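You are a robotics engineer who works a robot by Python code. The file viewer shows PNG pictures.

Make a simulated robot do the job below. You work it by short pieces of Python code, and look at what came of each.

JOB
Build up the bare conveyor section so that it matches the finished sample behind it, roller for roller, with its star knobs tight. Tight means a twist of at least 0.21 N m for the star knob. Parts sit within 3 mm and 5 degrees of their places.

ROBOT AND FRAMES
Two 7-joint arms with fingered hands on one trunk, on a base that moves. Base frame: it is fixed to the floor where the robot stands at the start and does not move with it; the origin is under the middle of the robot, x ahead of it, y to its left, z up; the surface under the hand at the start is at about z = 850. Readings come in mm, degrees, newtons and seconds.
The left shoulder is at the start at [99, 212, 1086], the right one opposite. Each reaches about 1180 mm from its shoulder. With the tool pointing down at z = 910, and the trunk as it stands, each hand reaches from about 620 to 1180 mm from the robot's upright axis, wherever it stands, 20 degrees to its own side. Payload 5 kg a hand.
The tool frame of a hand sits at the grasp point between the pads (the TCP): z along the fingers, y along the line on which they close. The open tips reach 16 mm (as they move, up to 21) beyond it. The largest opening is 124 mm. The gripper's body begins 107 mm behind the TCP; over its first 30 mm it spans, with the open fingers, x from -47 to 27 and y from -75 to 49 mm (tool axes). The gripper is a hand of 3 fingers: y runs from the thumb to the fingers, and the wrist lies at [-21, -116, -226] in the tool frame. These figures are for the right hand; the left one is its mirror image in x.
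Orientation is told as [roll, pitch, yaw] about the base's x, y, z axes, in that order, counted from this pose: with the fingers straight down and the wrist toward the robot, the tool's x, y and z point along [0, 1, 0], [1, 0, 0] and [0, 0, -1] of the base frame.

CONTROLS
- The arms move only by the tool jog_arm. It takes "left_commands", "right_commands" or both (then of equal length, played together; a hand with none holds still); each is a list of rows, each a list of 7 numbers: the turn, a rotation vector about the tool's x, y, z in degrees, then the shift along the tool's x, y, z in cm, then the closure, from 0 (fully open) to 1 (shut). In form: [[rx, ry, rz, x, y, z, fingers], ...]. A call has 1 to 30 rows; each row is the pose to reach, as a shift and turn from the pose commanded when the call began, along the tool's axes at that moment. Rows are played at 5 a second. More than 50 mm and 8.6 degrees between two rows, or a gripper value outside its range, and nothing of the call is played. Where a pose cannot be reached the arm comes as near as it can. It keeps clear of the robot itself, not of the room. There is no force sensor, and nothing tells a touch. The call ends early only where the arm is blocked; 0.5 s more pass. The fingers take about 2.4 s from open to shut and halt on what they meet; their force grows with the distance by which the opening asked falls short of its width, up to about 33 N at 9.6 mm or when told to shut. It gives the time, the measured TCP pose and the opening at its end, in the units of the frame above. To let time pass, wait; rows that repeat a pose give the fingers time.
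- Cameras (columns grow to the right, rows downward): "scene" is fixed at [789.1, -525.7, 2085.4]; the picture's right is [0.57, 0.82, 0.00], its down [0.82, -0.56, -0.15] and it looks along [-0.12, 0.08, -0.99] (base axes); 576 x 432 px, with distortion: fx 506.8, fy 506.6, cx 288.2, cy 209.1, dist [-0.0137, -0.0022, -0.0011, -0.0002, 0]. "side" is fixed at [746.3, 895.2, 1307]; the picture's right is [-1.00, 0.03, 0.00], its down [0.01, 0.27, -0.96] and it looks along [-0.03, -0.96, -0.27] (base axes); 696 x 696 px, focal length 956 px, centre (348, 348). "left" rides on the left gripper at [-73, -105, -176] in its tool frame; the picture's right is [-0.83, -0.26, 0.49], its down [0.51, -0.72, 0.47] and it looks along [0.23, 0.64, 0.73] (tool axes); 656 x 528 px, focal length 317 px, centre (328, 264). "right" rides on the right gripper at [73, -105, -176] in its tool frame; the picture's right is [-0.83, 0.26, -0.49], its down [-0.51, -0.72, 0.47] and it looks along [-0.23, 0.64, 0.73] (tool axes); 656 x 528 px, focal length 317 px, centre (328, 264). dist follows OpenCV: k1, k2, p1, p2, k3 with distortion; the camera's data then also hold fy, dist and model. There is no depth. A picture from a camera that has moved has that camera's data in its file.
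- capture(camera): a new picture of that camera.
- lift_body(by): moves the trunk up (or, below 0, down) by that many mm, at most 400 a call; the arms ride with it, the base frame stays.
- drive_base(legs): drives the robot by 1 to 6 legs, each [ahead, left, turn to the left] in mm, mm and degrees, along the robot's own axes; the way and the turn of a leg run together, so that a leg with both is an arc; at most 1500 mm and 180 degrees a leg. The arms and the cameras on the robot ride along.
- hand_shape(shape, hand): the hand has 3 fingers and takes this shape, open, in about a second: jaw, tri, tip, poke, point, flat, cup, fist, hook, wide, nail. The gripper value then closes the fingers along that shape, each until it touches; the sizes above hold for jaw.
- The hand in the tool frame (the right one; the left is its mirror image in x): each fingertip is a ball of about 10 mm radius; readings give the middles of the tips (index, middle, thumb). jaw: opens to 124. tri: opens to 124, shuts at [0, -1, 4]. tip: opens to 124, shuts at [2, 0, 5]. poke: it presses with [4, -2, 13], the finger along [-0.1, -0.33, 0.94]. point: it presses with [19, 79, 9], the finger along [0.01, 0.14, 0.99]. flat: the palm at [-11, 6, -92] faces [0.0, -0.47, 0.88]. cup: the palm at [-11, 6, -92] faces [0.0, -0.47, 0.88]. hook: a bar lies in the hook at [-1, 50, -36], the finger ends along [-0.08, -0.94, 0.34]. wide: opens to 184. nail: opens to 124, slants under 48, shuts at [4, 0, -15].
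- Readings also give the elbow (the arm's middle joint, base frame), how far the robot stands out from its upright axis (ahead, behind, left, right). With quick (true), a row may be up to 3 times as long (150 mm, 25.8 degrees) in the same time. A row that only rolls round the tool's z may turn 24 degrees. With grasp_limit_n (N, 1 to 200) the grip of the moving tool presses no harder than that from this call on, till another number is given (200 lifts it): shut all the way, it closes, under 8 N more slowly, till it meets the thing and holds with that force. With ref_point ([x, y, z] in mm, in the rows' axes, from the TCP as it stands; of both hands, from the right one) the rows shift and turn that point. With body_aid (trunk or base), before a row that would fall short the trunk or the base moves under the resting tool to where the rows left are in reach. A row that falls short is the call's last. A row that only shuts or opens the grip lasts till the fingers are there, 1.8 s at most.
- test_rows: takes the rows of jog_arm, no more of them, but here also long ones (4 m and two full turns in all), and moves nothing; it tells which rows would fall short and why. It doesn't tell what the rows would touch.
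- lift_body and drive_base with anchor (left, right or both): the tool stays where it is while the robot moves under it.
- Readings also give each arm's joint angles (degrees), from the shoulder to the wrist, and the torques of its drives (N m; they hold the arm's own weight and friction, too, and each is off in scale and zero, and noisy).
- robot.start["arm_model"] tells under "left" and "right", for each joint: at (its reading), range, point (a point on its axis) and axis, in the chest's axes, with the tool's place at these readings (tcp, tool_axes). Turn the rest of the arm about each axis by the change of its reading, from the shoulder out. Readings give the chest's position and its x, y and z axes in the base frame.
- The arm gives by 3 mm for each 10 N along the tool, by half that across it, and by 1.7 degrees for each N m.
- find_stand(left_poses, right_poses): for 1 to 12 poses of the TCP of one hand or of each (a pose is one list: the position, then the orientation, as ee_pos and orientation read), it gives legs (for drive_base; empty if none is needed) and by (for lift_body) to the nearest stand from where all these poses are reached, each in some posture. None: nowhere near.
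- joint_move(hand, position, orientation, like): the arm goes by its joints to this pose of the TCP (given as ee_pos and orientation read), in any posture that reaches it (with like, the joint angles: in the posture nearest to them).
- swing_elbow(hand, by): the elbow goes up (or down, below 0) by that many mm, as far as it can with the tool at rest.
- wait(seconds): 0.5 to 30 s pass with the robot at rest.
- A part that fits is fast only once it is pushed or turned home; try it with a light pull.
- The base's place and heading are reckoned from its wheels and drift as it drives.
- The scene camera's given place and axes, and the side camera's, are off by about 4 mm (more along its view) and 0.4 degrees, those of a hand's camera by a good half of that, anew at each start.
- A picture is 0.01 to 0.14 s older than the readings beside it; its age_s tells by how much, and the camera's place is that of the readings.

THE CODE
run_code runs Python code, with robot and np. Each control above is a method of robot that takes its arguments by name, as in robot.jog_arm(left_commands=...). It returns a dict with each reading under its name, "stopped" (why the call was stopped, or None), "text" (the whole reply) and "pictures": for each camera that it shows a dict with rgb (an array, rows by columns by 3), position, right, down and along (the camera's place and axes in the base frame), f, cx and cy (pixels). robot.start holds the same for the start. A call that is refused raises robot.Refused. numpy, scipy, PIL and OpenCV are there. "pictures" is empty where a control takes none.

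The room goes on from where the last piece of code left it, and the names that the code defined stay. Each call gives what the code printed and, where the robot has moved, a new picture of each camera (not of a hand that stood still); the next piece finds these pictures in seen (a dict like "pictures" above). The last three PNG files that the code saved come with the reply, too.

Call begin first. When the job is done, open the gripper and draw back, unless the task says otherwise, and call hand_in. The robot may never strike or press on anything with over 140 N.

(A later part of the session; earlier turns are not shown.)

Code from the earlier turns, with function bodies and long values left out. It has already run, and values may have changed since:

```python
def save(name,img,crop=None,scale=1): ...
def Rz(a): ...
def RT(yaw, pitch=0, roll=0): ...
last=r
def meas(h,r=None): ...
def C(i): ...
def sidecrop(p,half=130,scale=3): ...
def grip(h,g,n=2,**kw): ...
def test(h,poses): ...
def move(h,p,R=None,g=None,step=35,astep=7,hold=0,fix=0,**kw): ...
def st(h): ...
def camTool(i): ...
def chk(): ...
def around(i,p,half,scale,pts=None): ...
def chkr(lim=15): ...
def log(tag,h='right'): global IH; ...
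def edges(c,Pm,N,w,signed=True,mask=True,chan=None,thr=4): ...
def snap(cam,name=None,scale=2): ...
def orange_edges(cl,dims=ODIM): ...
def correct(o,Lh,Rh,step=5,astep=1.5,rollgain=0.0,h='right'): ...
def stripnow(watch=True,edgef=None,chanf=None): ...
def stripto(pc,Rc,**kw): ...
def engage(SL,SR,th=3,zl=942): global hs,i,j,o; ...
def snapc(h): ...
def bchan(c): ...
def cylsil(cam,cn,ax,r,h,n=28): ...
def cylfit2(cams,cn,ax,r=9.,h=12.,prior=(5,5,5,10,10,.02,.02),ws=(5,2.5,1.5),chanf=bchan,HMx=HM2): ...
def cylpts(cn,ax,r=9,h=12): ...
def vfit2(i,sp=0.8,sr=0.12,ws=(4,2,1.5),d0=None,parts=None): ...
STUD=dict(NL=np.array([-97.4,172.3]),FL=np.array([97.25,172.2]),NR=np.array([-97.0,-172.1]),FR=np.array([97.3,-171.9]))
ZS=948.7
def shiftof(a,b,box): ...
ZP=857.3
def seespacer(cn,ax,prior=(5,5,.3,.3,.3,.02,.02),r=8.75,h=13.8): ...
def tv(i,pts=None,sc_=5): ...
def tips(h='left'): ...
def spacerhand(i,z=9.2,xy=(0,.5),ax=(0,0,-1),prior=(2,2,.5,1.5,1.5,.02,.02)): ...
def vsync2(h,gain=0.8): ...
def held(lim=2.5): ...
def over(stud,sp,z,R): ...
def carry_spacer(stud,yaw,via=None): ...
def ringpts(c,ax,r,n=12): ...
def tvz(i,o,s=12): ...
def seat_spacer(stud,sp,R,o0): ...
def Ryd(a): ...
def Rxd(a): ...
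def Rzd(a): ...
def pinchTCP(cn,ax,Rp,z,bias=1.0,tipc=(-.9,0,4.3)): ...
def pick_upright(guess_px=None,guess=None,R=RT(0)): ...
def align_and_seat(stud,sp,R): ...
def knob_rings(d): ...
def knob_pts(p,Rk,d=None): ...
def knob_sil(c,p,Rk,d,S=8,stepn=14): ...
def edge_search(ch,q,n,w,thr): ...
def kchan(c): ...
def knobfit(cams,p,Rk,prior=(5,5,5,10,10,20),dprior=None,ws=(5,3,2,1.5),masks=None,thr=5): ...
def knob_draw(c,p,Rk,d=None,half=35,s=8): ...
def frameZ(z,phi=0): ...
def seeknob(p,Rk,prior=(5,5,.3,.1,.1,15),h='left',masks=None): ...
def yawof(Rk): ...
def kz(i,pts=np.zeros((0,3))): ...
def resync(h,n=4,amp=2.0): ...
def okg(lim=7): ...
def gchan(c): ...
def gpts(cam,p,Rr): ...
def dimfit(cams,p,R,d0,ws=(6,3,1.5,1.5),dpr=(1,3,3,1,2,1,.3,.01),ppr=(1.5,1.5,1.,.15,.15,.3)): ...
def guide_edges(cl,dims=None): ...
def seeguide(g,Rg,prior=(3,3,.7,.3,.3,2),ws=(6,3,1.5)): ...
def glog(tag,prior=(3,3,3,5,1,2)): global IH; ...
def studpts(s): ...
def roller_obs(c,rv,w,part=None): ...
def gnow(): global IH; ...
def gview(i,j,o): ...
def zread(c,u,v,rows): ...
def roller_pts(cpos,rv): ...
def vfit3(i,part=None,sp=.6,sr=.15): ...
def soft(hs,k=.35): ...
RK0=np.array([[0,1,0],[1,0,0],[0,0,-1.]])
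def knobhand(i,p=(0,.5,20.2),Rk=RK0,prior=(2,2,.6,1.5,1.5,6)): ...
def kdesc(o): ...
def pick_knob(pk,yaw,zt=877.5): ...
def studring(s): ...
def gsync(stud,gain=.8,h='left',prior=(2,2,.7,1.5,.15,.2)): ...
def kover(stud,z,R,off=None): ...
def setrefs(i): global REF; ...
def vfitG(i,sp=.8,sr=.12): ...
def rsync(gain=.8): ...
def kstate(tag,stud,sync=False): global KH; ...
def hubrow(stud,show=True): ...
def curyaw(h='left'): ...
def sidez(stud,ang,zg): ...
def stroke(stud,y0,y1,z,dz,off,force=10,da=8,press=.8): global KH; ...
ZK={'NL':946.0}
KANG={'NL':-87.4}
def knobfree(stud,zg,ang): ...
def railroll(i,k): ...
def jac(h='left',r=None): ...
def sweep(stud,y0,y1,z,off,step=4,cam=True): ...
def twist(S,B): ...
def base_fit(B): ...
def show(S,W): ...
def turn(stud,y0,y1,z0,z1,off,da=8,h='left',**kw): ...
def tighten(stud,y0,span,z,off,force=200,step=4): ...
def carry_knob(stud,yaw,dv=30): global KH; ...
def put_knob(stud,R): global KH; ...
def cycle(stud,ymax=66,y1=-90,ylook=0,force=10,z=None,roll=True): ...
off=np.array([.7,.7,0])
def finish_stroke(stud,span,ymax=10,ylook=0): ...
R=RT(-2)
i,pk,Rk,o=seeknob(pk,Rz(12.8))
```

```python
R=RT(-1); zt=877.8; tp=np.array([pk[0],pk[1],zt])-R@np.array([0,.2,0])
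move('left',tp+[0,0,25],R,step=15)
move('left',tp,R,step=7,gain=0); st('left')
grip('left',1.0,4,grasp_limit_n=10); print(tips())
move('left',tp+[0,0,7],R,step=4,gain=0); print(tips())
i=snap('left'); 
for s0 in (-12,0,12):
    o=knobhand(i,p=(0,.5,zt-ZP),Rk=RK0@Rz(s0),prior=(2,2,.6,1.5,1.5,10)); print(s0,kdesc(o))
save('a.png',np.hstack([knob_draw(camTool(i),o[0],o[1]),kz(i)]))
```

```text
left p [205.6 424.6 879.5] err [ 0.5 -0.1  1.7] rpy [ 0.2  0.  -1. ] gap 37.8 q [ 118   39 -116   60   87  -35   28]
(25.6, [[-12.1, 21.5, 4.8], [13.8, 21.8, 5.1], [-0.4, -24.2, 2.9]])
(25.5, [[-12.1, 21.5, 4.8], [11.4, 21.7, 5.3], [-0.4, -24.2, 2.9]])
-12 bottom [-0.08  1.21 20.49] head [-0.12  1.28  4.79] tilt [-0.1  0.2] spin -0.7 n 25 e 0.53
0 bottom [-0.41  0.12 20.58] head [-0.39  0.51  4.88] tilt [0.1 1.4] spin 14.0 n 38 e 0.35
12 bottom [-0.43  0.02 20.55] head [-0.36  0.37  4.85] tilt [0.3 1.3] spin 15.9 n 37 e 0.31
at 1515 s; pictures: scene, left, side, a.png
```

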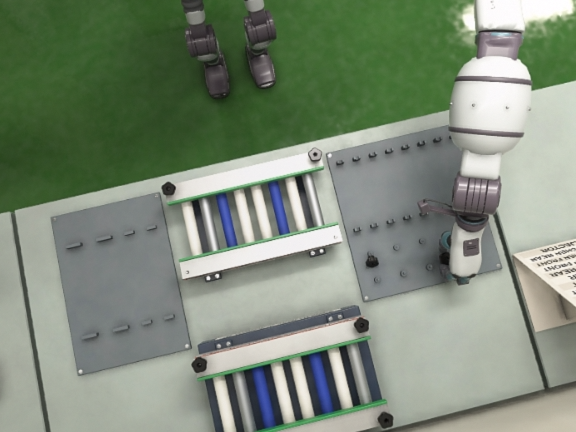

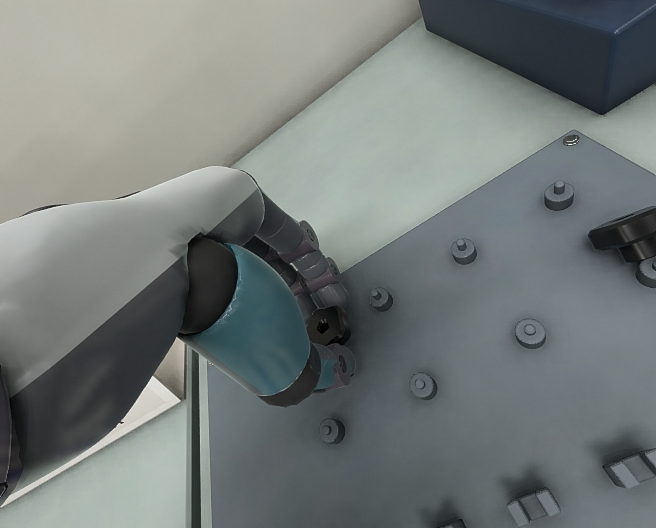

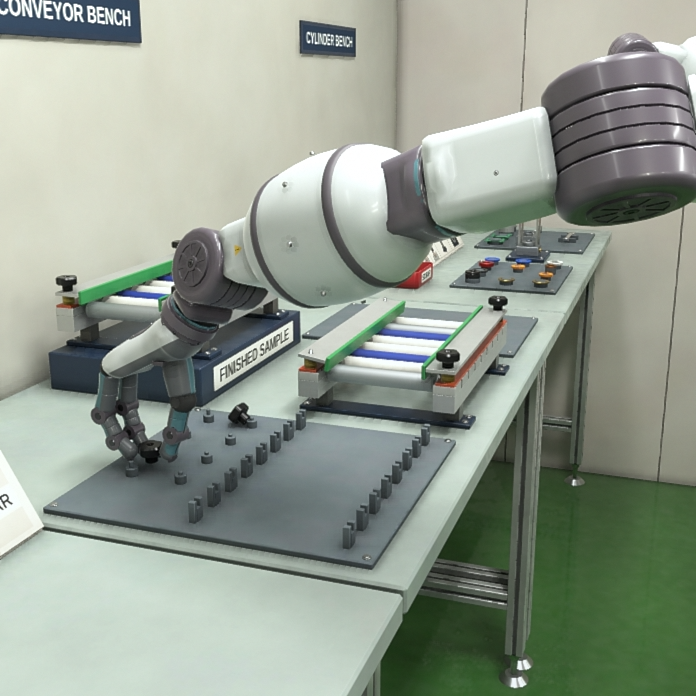

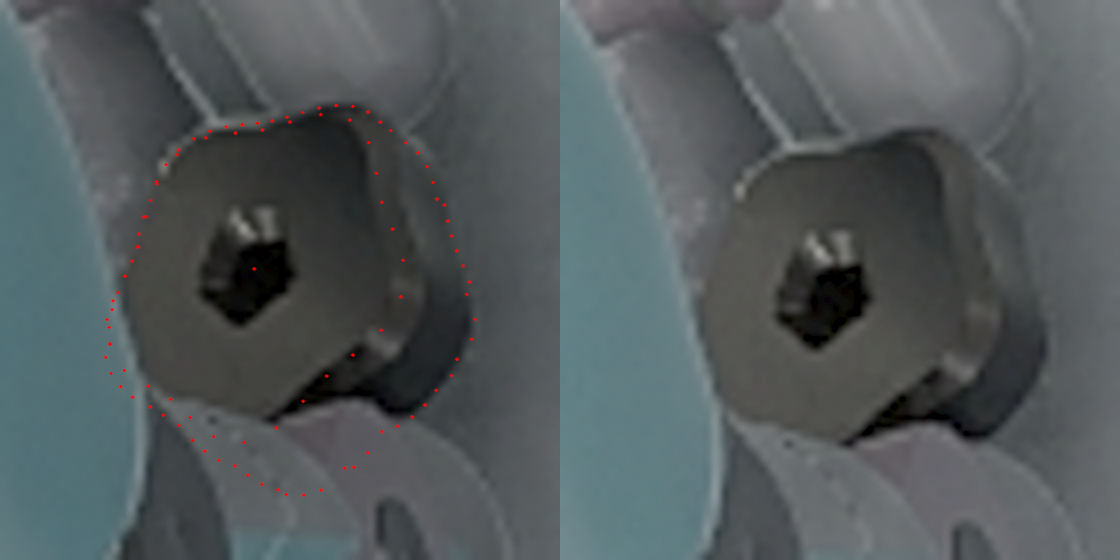

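```python
move('left',[tp[0],tp[1],930],R,step=10); okg(20)
move('left',[0,424,930],R,step=25); okg(20)
R2=RT(-10)
move('left',[0,424,890],R2,step=12); okg(20)
i=snap('left'); o=knobhand(i,o[0],o[1]); print(kdesc(o))
move('left',[0,424,877.3],R2,step=4,gain=0); st('left')
grip('left',0.70,3); move('left',[0,424,910],R2,step=10)
sp=np.degrees(np.arctan2(o[1][0,0],o[1][1,0]))
i,o,a=pick_knob((0,424),-10+sp); KH=o
save('a.png',a)
```

```text
gap 25.5; gap 23.0; gap 22.9; bottom [-0.43 -0.42 20.57] head [-0.35 -0.01  4.87] tilt [0.3 1.5] spin 10.8 n 38 e 0.22
left p [  0.5 424.1 878.5] err [0.5 0.1 1.2] rpy [  0.1   0.2 -10. ] gap 22.9 q [ 125   63 -121   99   64  -36   43]
[  0.24 423.51 857.37] -0.3100523254113294 (67, 0.12)
left p [ -0.7 423.5 877.1] err [-0.7 -0.  -0.4] rpy [ 0.   0.  -0.4] gap 39.6 q [ 122   63 -117  102   56  -43   57]
(26.0, [[-12.7, 19.4, 5.0], [12.4, 21.2, 3.6], [-0.3, -25.6, 2.7]])
(22.3, [[-11.8, 19.6, 5.0], [13.2, 19.2, 4.2], [0.4, -24.6, 4.6]])
bottom [ 0.31 -0.43 20.21] head [ 0.24 -0.33  4.51] tilt [-0.2  0.4] spin -0.3 n 37 e 0.13
at 1531 s; pictures: scene, left, side, a.png
```

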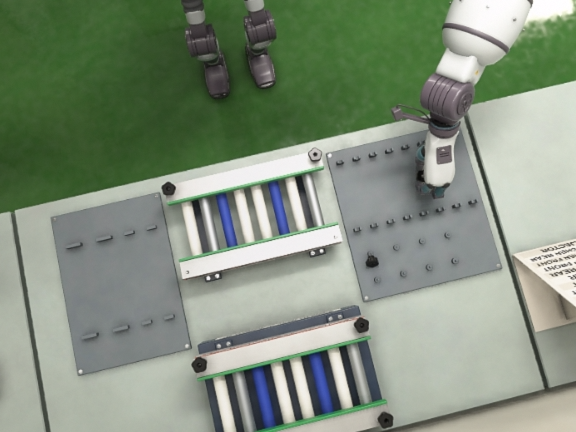

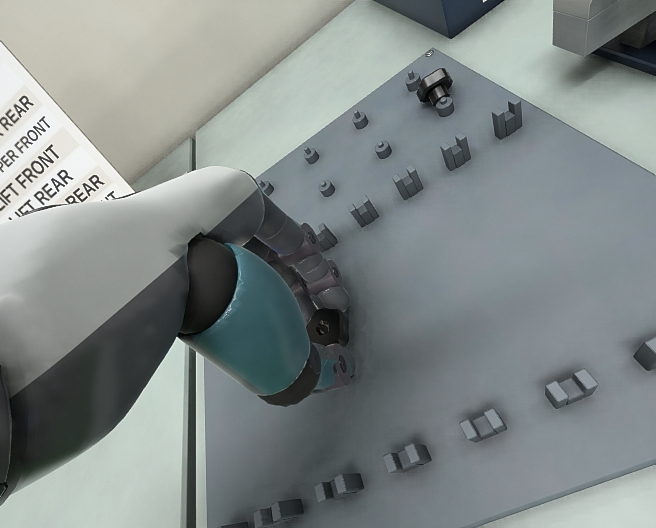

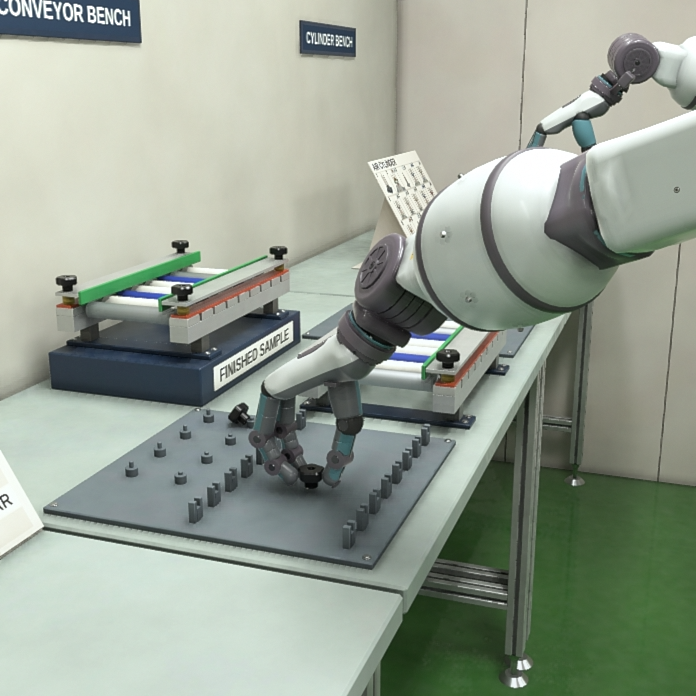

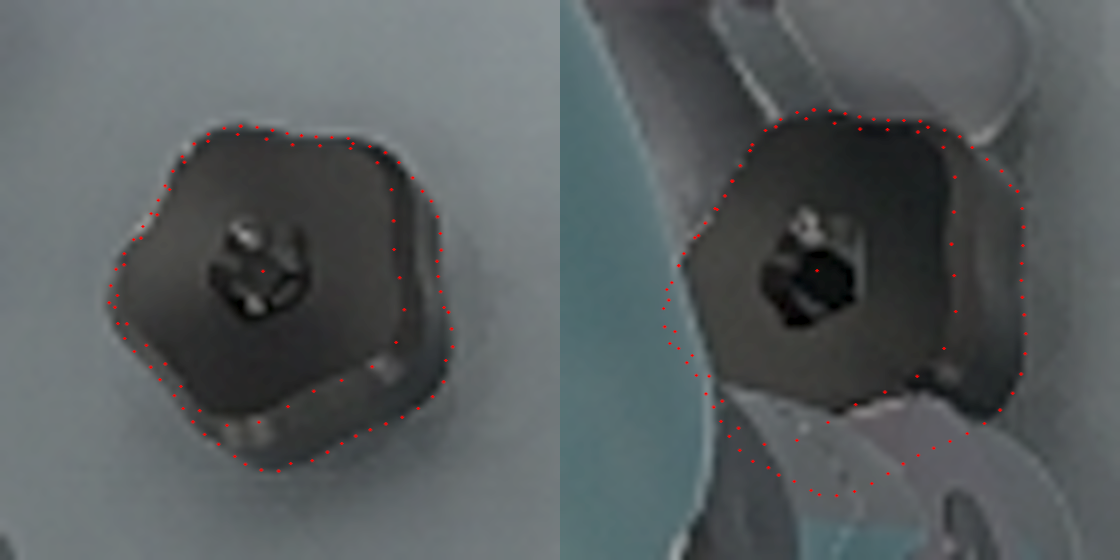

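```python
move('left',[0,424,915],RT(0),step=10); okg(20)
stud='FL'
print(test('left',[([*STUD[stud],980],RT(y)) for y in (0,-45,-92,0,70)]))
i=carry_knob(stud,0); R=RT(0)
i=gsync(stud); setrefs(i)
save('a.png',around(i,np.array([*STUD[stud],ZS]),40,8,studring(STUD[stud])))
```

```text
gap 22.3; every row is in reach
left fingertips at the last pose, as now bent (base frame): [[784.0, -365.0, 973.0], [766.0, -348.0, 974.0], [746.0, -391.0, 974.0]]
gap 22.3; gap 22.3; bottom [ 0.52 -0.41 20.22] head [ 0.48 -0.25  4.52] tilt [-0.2  0.6] spin 0.8 n 38 e 0.16
gsync FL vis-cmd [-1.4  -0.66 -0.13] hole z 942.7 roll -7.7 (80, 0.13)
ref N [-97.77  -0.54 943.08] -0.7 (0, nan)
ref F [ 96.59   0.63 943.54] -7.7 (80, 0.14)
at 1538 s; pictures: scene, left, side, a.png
```

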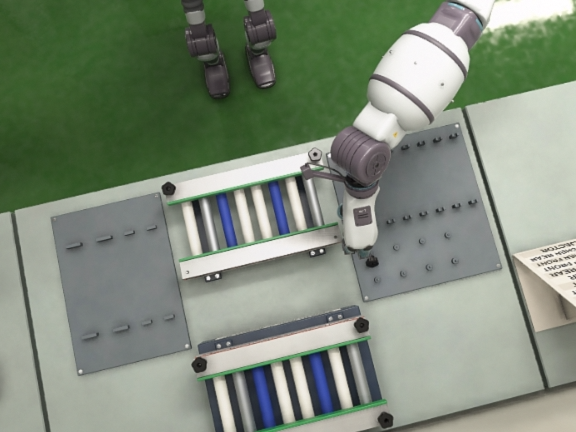

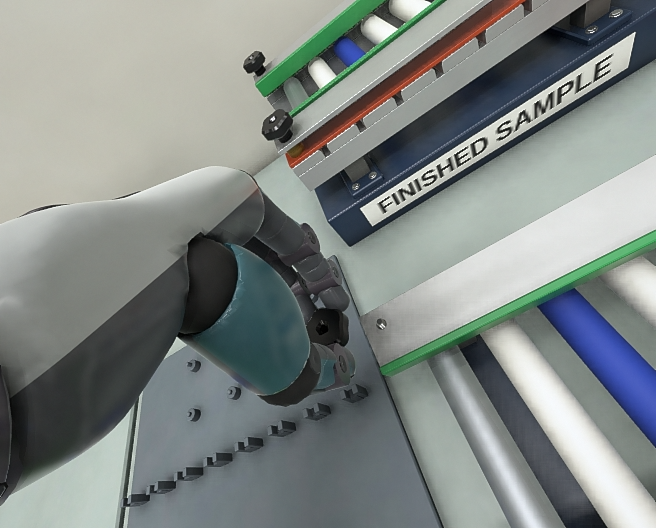

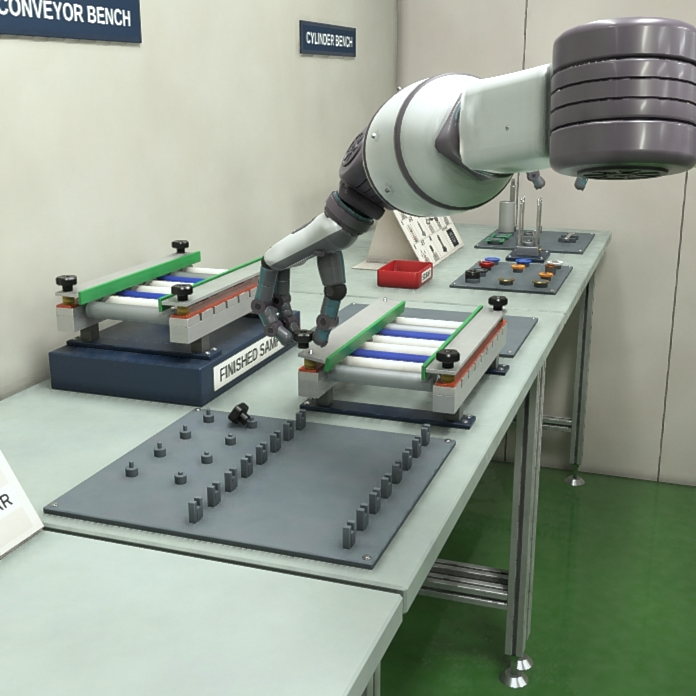

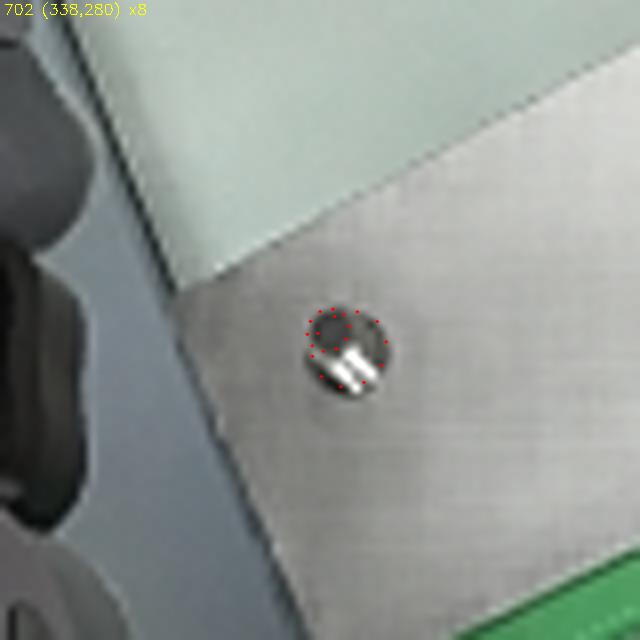

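```python
off,a=put_knob(stud,R); save('a.png',a); print(off)
```

```text
rsync vis-cmd [-0.31  0.39 -0.17] 62
bottom [ 0.48 -0.44 20.23] head [ 0.41 -0.23  4.53] tilt [-0.3  0.8] spin 0.7 n 34 e 0.16 err [-0.34  0.33  3.4 ]
969.5 cmd z 969.5 meas [ 98.9 173.3 969.6] vis [ 97.5 172.3 969.7] knob [-0.29  0.58  0.75] bottom [ 0.52 -0.55 20.22] head [ 0.38 -0.26  4.52] tilt [-0.5  1.1] spin 0.6 n 36 e 0.14 gap 22.3 tq [53.13, -1.13, 20.33, -3.83, -0.76, 0.3, -0.15]
shift px 0.06
967 cmd z 967.0 meas [ 98.9 172.1 966.1] vis [ 97.4 171.9 967.2] knob [-0.75 -0.08 -2.  ] bottom [ 0.2  -0.87 20.48] head [ 0.26 -0.54  4.79] tilt [0.2 1.2] spin -1.1 n 35 e 0.15 gap 22.1 tq [54.91, 0.22, 21.25, -5.23, -0.96, 0.37, -0.12]
shift px 0.64
965 cmd z 965.0 meas [ 99.4 172.7 966. ] vis [ 97.6 172.2 966.2] knob [-0.18  0.46 -2.62] bottom [ 0.47 -0.52 20.09] head [ 0.34 -0.37  4.39] tilt [-0.5  0.5] spin 0.9 n 37 e 0.15 gap 22.1 tq [50.65, -1.29, 19.79, -4.79, -0.63, 0.34, 0.02]
shift px 0.08
[ 0.48 -0.44 20.23]
at 1541 s; pictures: scene, left, side, a.png
```

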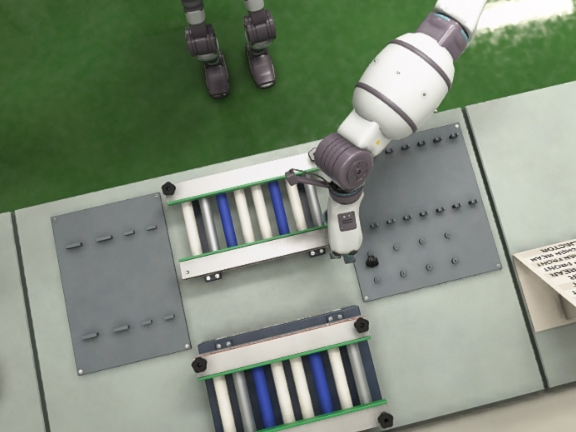

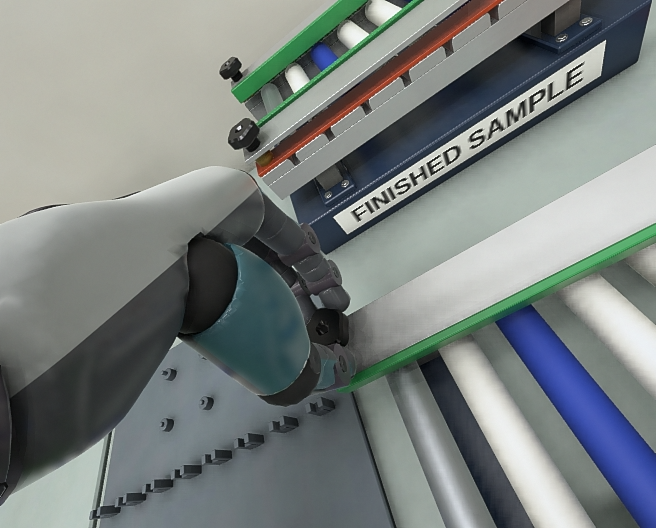

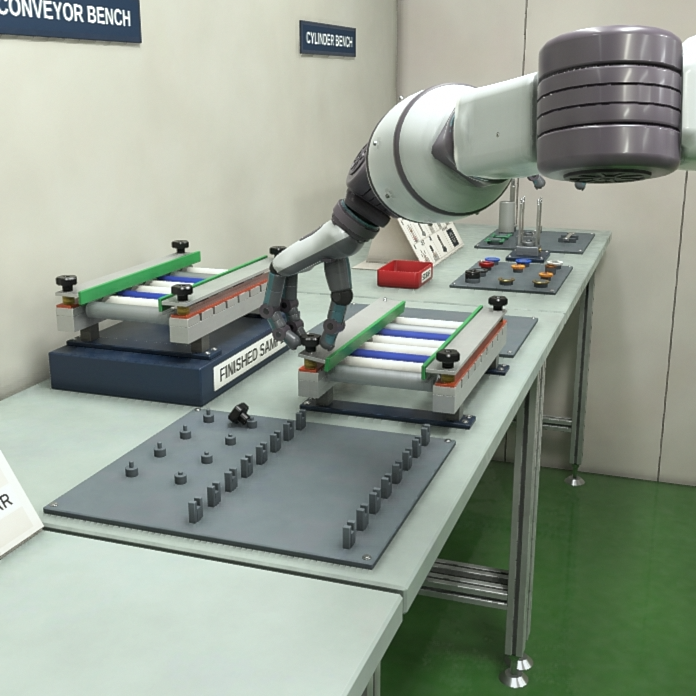

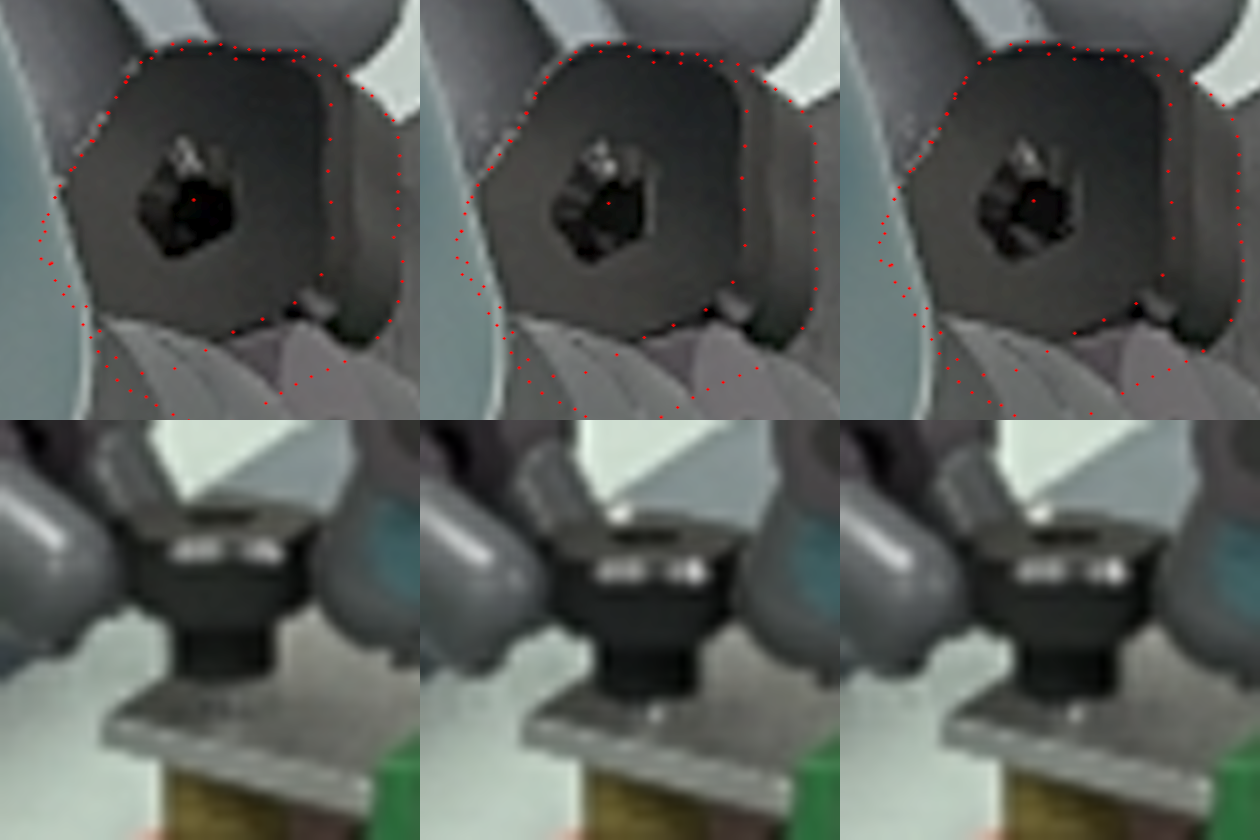

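```python
off=np.array([.6,.2,0])
turn(stud,0,-90,964.8,964.5,off,da=6); st('left')
i=snap('left'); o=knobhand(i,KH[0],KH[1],prior=(2,2,.8,1.5,1.5,10)); print(kdesc(o))
move('left',kover(stud,965.5,RT(-90),off),RT(-90),step=2,gain=0)
grip('left',0.66,3)
turn(stud,-90,0,965.5,965.5,off)
i,o=knobfree(stud,945.7,-88); KANG[stud]=yawof(o[1]); ZK[stud]=o[0][2]
save('a.png',np.hstack([knob_draw(C(i),o[0],o[1]),sidecrop(np.array([*STUD[stud],950]),28,10)]))
```

```text
left p [ 97.6 172.3 966.4] err [ 0.9 -0.1  1.9] rpy [  0.2  -0.6 -90.1] gap 20.6 q [110  31 -87  60 120 -70 -67]
bottom [ 0.62 -0.13 20.08] head [0.47 0.05 4.39] tilt [-0.6  0.7] spin 3.4 n 38 e 0.15
knob [ -0.18   0.42 945.81] ang -88.4 (36, 0.1)
at 1549 s; pictures: scene, left, side, a.png
```

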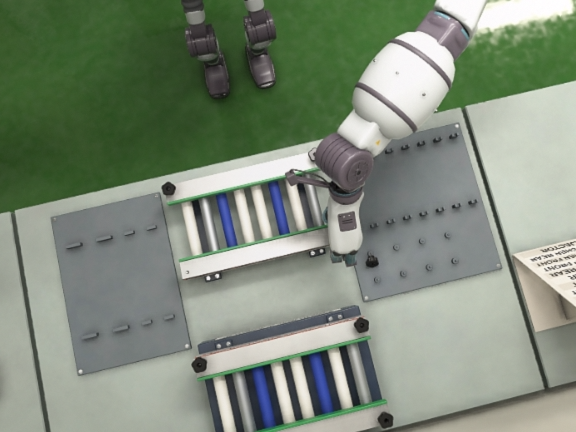

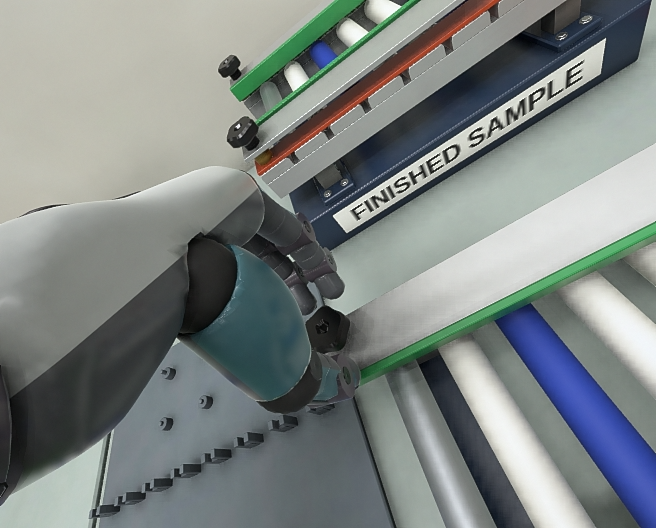

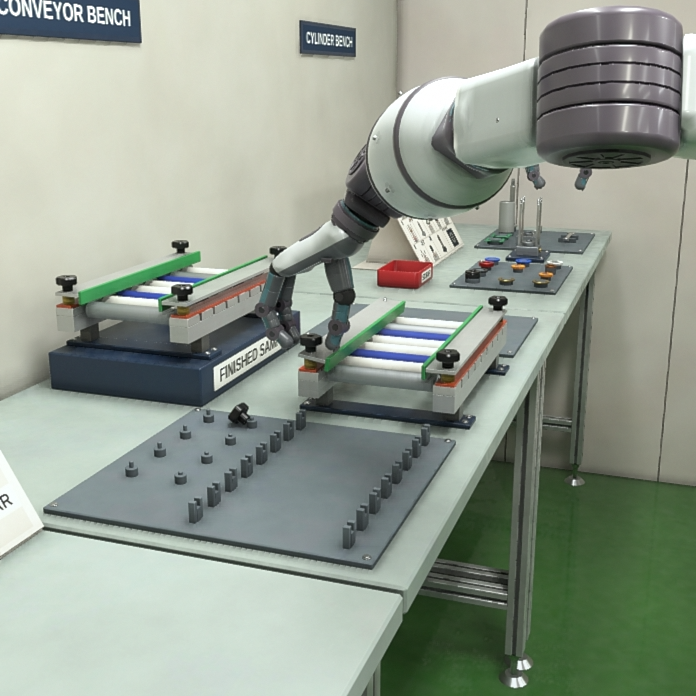

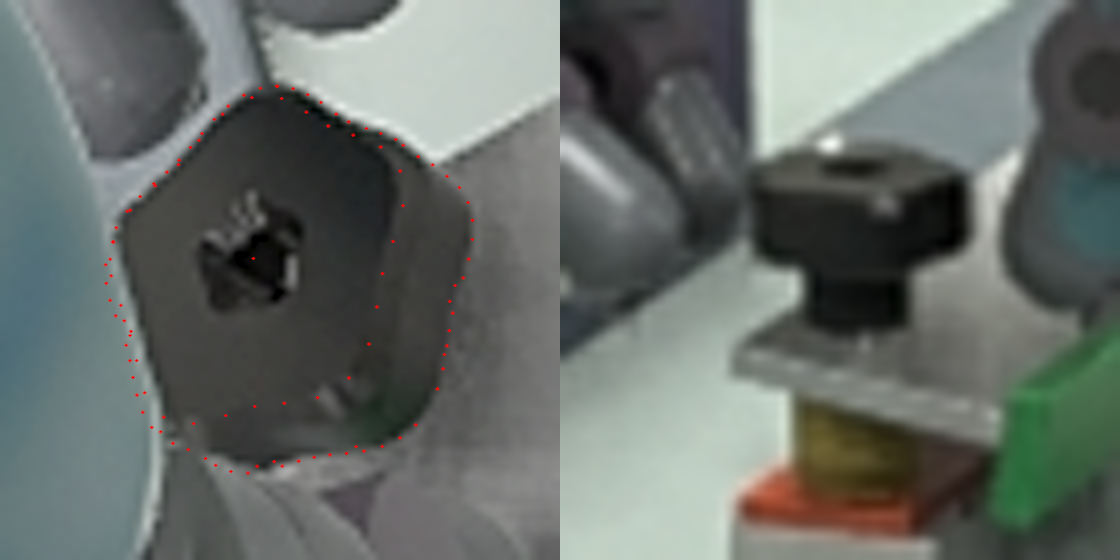

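```python
ims=[]
for k in range(5):
    lag,a=cycle(stud,ymax=66,roll=True); ims.append(a)
    if abs(lag)>11: break
save('a.png',np.hstack(ims[-3:]))
```

```text
spin 0.1 -> 3.6 pos [ 0.9  1.3 19.6] [ 0.5  0.7 19.7] gap 22.7 tq [1.46, 0.76, 0.07]
knob [ -0.16   0.21 945.45] ang -87.4 (37, 0.16)
y0 55.6 lag 2.6 vis-cmd [0.3 0.2 0.2] q [126, 35, -112, 90, 62, -55, 69]
rail F [ 96.8   0.6 943.1] roll -7.8 pitch -0.15 (61, 0.06)
spin 0.1 -> 5.0 pos [ 0.6  2.2 19.6] [ 0.3  0.6 19.7] gap 22.9 tq [1.64, 1.02, 0.11]
knob [ -0.07  -0.02 944.95] ang -15.5 (36, 0.09)
y0 56.6 lag 2.5 vis-cmd [-0.6 -0.3  0. ] q [129, 34, -117, 90, 65, -52, 71]
rail F [ 96.8   0.6 943.2] roll -7.8 pitch -0.1 (61, 0.06)
spin 1.5 -> 3.7 pos [ 1.   1.4 19.6] [ 1.4  1.3 19.6] gap 23.3 tq [1.31, 0.81, -0.03]
knob [ -0.1    0.06 944.38] ang -87.0 (36, 0.14)
y0 56.5 lag 3.0 vis-cmd [-0.4 -0.1  0.3] q [130, 33, -119, 91, 65, -50, 71]
rail F [ 96.9   0.6 942.8] roll -7.8 pitch -0.09 (61, 0.06)
spin 0.6 -> 2.5 pos [ 0.6  1.6 19.7] [ 0.5  1.3 19.7] gap 24.3 tq [0.87, -0.15, -0.06]
knob [  0.05  -0.02 944.96] ang -87.2 (37, 0.09)
y0 57.0 lag 2.8 vis-cmd [-0.2 -0.1  0.4] q [131, 33, -121, 91, 65, -50, 73]
rail F [ 96.9   0.6 943. ] roll -6.8 pitch -0.09 (60, 0.05)
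spin 0.7 -> 2.1 pos [ 0.2  0.9 19.7] [ 1.  -0.1 19.7] gap 22.0 tq [1.07, -0.14, 0.08]
knob [ -0.02   0.01 944.01] ang -88.7 (36, 0.08)
y0 56.8 lag 1.3 vis-cmd [-0.4 -0.1  0.5] q [130, 33, -119, 91, 64, -51, 72]
rail F [ 97.6   0.6 942.4] roll -5.2 pitch -0.1 (61, 0.06)
at 1616 s; pictures: scene, side, a.png
```

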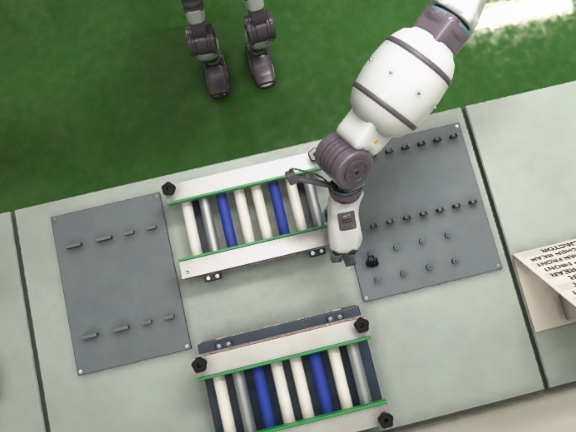

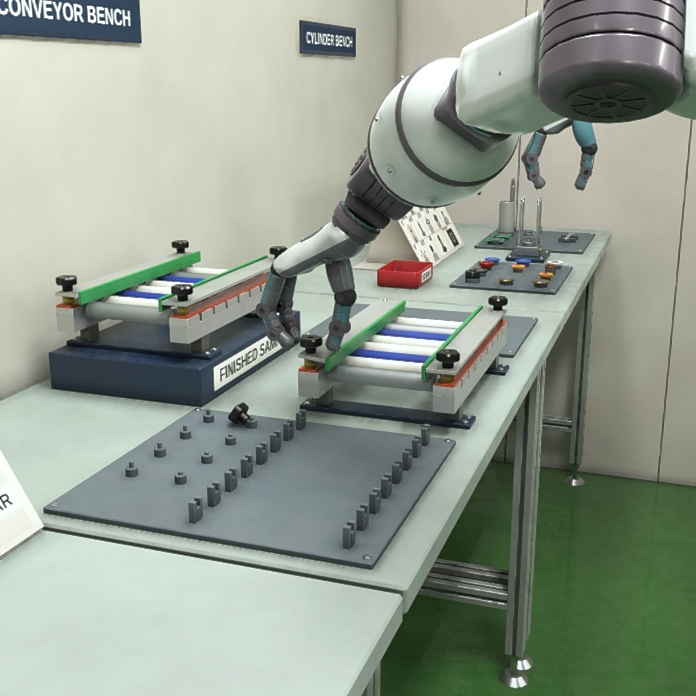

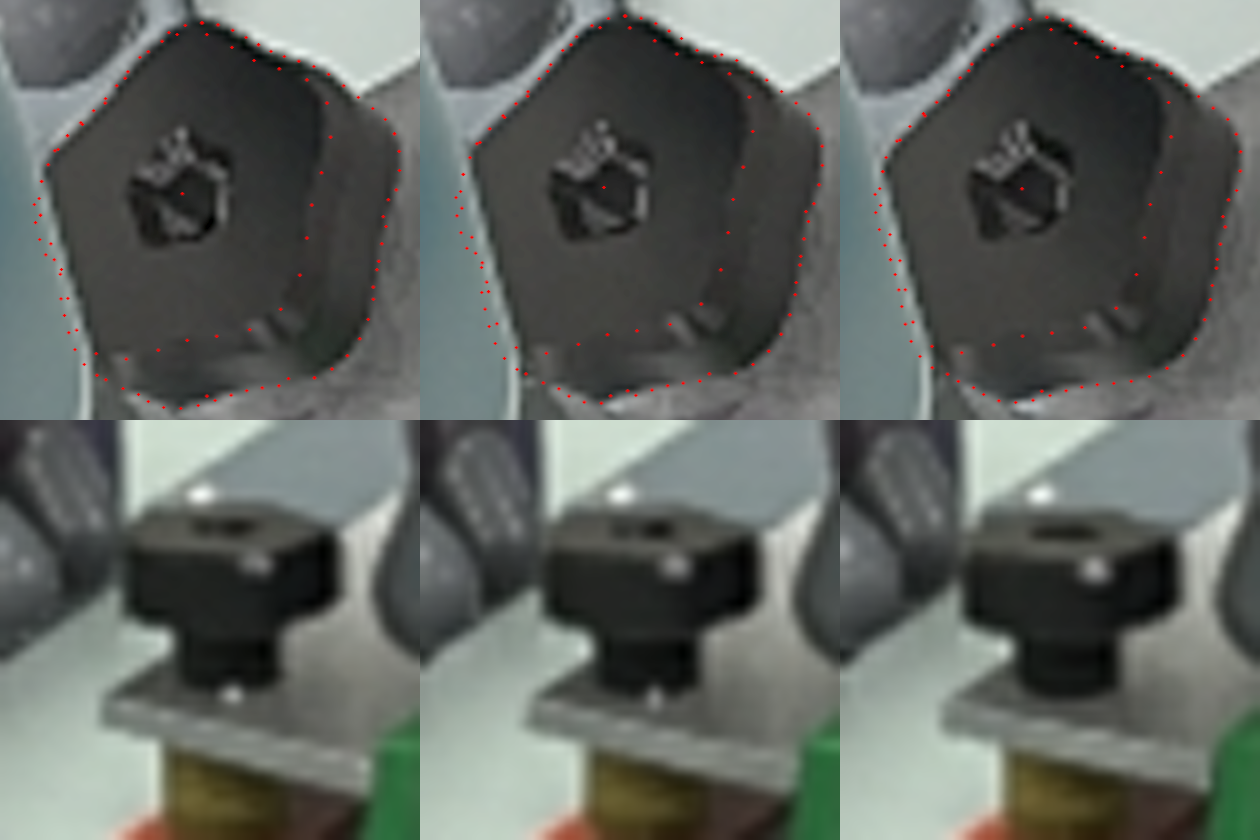

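```python
ims=[]
for k in range(6):
    lag,a=cycle(stud,ymax=66,roll=True); ims.append(a)
    if abs(lag)>11: break
save('a.png',np.hstack(ims[-3:]))
```

```text
spin 1.4 -> 3.3 pos [ 0.2  1.3 20.1] [ 0.6  0.4 20.1] gap 23.9 tq [1.12, -0.15, -0.11]
knob [  0.09  -0.29 944.04] ang -88.1 (37, 0.12)
y0 55.3 lag 1.9 vis-cmd [ 0.1 -0.2  0.6] q [132, 33, -122, 91, 66, -50, 72]
rail F [ 97.5   0.6 942.7] roll -3.9 pitch -0.08 (59, 0.04)
spin 0.3 -> 1.9 pos [-0.   1.  20.3] [ 0.7  0.7 20.3] gap 22.4 tq [0.98, -0.52, 0.08]
knob [  0.02   0.06 943.94] ang -88.3 (37, 0.15)
y0 55.9 lag 1.7 vis-cmd [0.2 0.5 0.6] q [132, 33, -122, 91, 66, -50, 72]
rail F [ 97.6   0.6 942.9] roll -2.4 pitch -0.04 (58, 0.04)
spin -0.2 -> 5.4 pos [-0.2  1.3 20.5] [ 0.4  0.2 20.6] gap 22.5 tq [1.48, -0.12, -0.17]
knob [ -0.     0.04 943.33] ang -89.6 (35, 0.14)
y0 55.7 lag 0.4 vis-cmd [ 0.  -0.1  1.1] q [132, 33, -121, 91, 65, -50, 73]
rail F [ 97.9   0.6 942.7] roll -0.6 pitch -0.05 (57, 0.05)
spin -0.9 -> 1.2 pos [-0.2  2.2 20.9] [ 0.2  1.5 20.9] gap 23.5 tq [1.53, -0.08, -0.06]
knob [  0.09  -0.12 943.49] ang -90.0 (38, 0.15)
y0 54.4 lag -0.0 vis-cmd [-1.5  0.6 -0.1] q [132, 33, -122, 91, 66, -50, 72]
rail F [ 97.7   0.6 943.2] roll 0.6 pitch 0.04 (57, 0.03)
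spin 1.4 -> 5.9 pos [ 0.2  0.3 21. ] [ 0.1 -0.4 21. ] gap 22.4 tq [0.88, 0.98, -0.32]
knob [ -0.02   0.18 943.58] ang -68.5 (35, 0.14)
y0 54.0 lag 21.5 vis-cmd [-0.7 -0.6  0.8] q [133, 33, -121, 91, 66, -50, 73]
rail F [ 97.9   0.6 942.9] roll 0.8 pitch 0.02 (59, 0.06)
at 1682 s; pictures: scene, side, a.png
```

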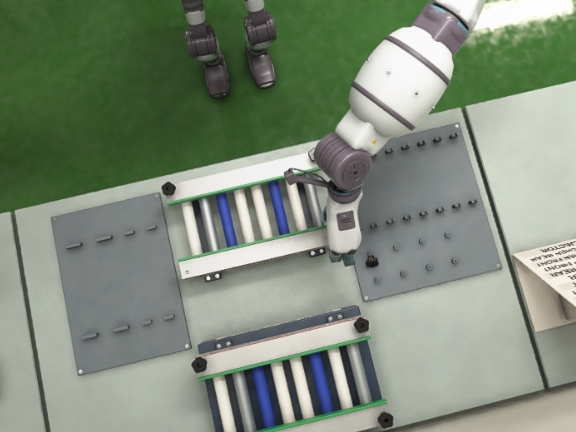

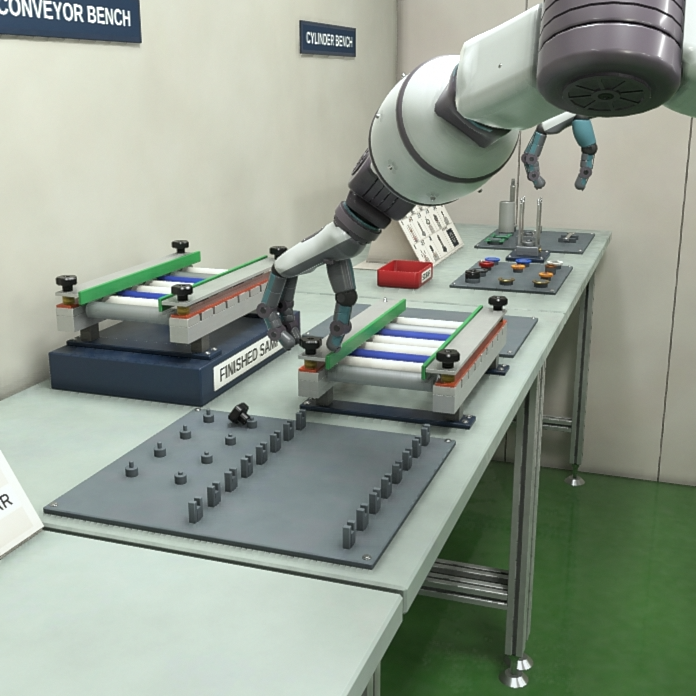

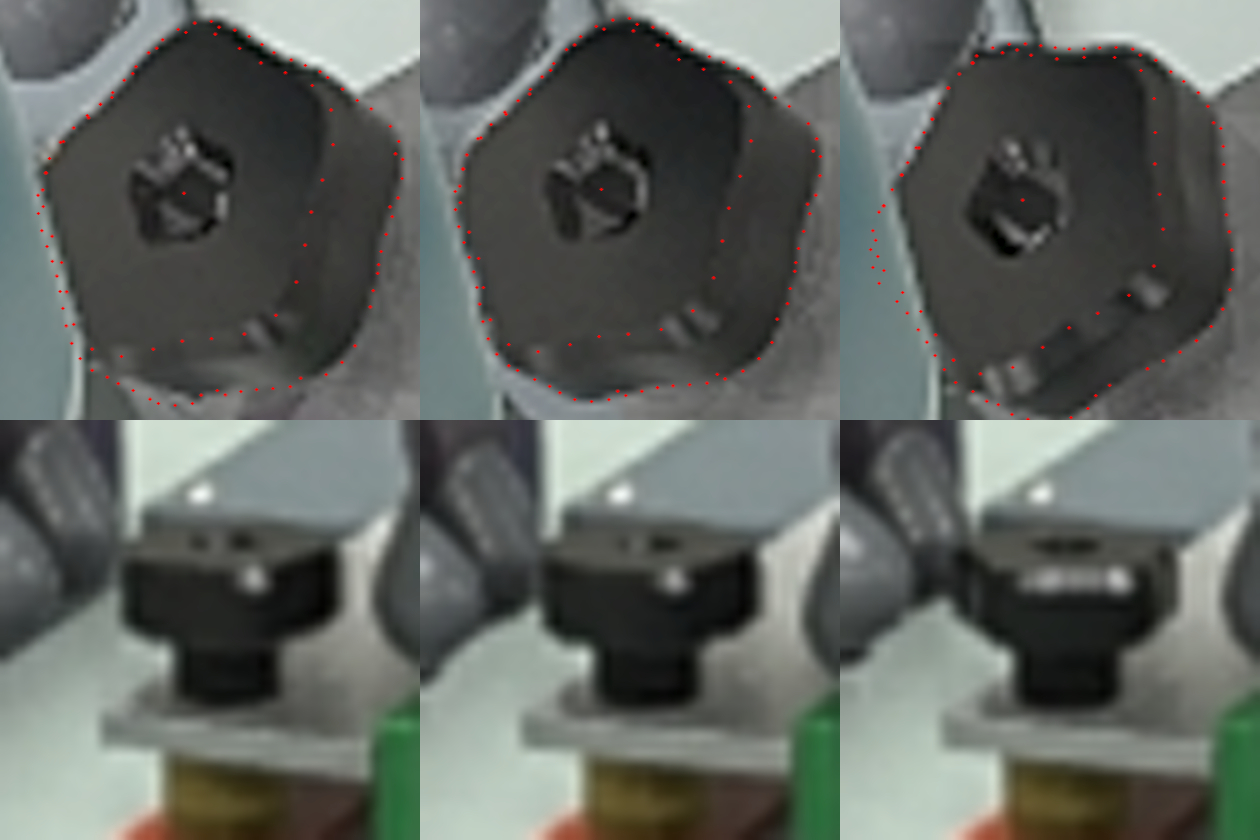

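```python
ZK[stud]=942.1
S,W,a=finish_stroke(stud,80); save('a.png',a)
```

```text
base7 -0.031
left p [ 96.4 171.1 963.3] err [-0.5 -0.4 -0.4] rpy [0.2 0.1 3.5] gap 42.5 q [ 133   32 -122   91   65  -52   76]
(23.1, [[-11.8, 19.2, 4.6], [13.2, 20.5, 5.2], [-0.3, -21.4, 2.9]])
-0.5 spin 4.1 knob 3.7 tq7 -0.08 F [-0.4 -1.7  0.2] Tz 0.1 gap 21.9 [-11.8  12.1  -0.6]
-4.5 spin 7.2 knob 2.8 tq7 -0.18 F [-0.7 -1.2  0.1] Tz 0.25 gap 20.5 [-11.8  13.   -2.1]
-8.5 spin 8.1 knob -0.4 tq7 0.23 F [-0.9  0.1 -2. ] Tz -0.19 gap 20.6 [-11.8  14.2  -2.1]
-12.5 spin 7.6 knob -4.8 tq7 -0.03 F [-1.   0.4 -0.1] Tz 0.11 gap 20.5 [-11.8  14.2  -0.6]
-16.5 spin 7.8 knob -8.7 tq7 -0.02 F [-2.2  1.4  1.7] Tz 0.14 gap 20.5 [-11.8  14.2  -0.6]
-20.5 spin 6.9 knob -13.5 tq7 -0.16 F [0.6 2.7 0.2] Tz 0.21 gap 20.4 [-13.   14.2   0.4]
-24.5 spin 7.4 knob -17.0 tq7 -0.2 F [-0.4  0.8  1.9] Tz 0.25 gap 20.4 [-13.   14.2   0.4]
-28.5 spin 2.1 knob -26.3 tq7 -0.29 F [-0.6  4.9 -1.1] Tz 0.5 gap 20.8 [-12.2  12.    2.4]
-32.5 spin 3.0 knob -29.5 tq7 -0.09 F [0.5 2.1 1.8] Tz 0.07 gap 20.8 [-12.2  12.    2.4]
-36.5 spin 1.4 knob -35.1 tq7 -0.05 F [-0.   4.5 -0.2] Tz 0.13 gap 20.5 [-13.   12.    2.4]
-40.5 spin 2.4 knob -38.0 tq7 -0.3 F [-1.4  3.3 -1.6] Tz 0.5 gap 20.5 [-13.   12.    0.5]
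-44.5 spin 4.7 knob -39.8 tq7 -0.04 F [-1.4  3.  -1.2] Tz 0.15 gap 20.4 [-12.9  12.    0.7]
-48.5 spin 6.6 knob -41.8 tq7 -0.29 F [-2.1  2.7 -0.9] Tz 0.49 gap 20.4 [-12.9  12.   -1.5]
-52.5 spin 6.1 knob -46.3 tq7 -0.15 F [-0.2  3.5  0.5] Tz 0.2 gap 20.3 [-12.9  11.9  -1.5]
-56.5 spin 6.9 knob -49.6 tq7 0.06 F [-2.   2.8  0.5] Tz 0.02 gap 20.3 [-12.9  11.9  -1.5]
-60.5 spin 6.7 knob -53.8 tq7 -0.09 F [-3.1  2.2 -1.4] Tz 0.28 gap 20.3 [-12.9  11.9  -1.5]
-64.5 spin 10.8 knob -53.7 tq7 -0.03 F [-4.2  1.3 -0.7] Tz 0.22 gap 20.5 [-12.2  13.4  -2.1]
-68.5 spin 10.7 knob -57.7 tq7 -0.03 F [-4.6  0.9 -1. ] Tz 0.24 gap 20.5 [-12.2  13.4  -2.1]
-72.5 spin 9.6 knob -62.8 tq7 -0.26 F [-1.6  2.4 -0.7] Tz 0.38 gap 20.5 [-12.2  13.4  -0.6]
-76.5 spin 8.5 knob -68.0 tq7 -0.36 F [-2.3  0.9 -1.6] Tz 0.52 gap 20.5 [-12.2  13.4  -0.6]
mean Tz 0.229 mean tq7 -0.118
left p [ 98.6 172.5 963.7] err [ 2.   0.2 -0.1] rpy [  0.   -0.2 -75.7] gap 20.5 q [116  35 -97  68 121 -57 -52]
knob [ -0.     0.52 944.15] ang -66.6 (37, 0.2)
turned (mod 72) -1.9
at 1719 s; pictures: scene, side, a.png
```

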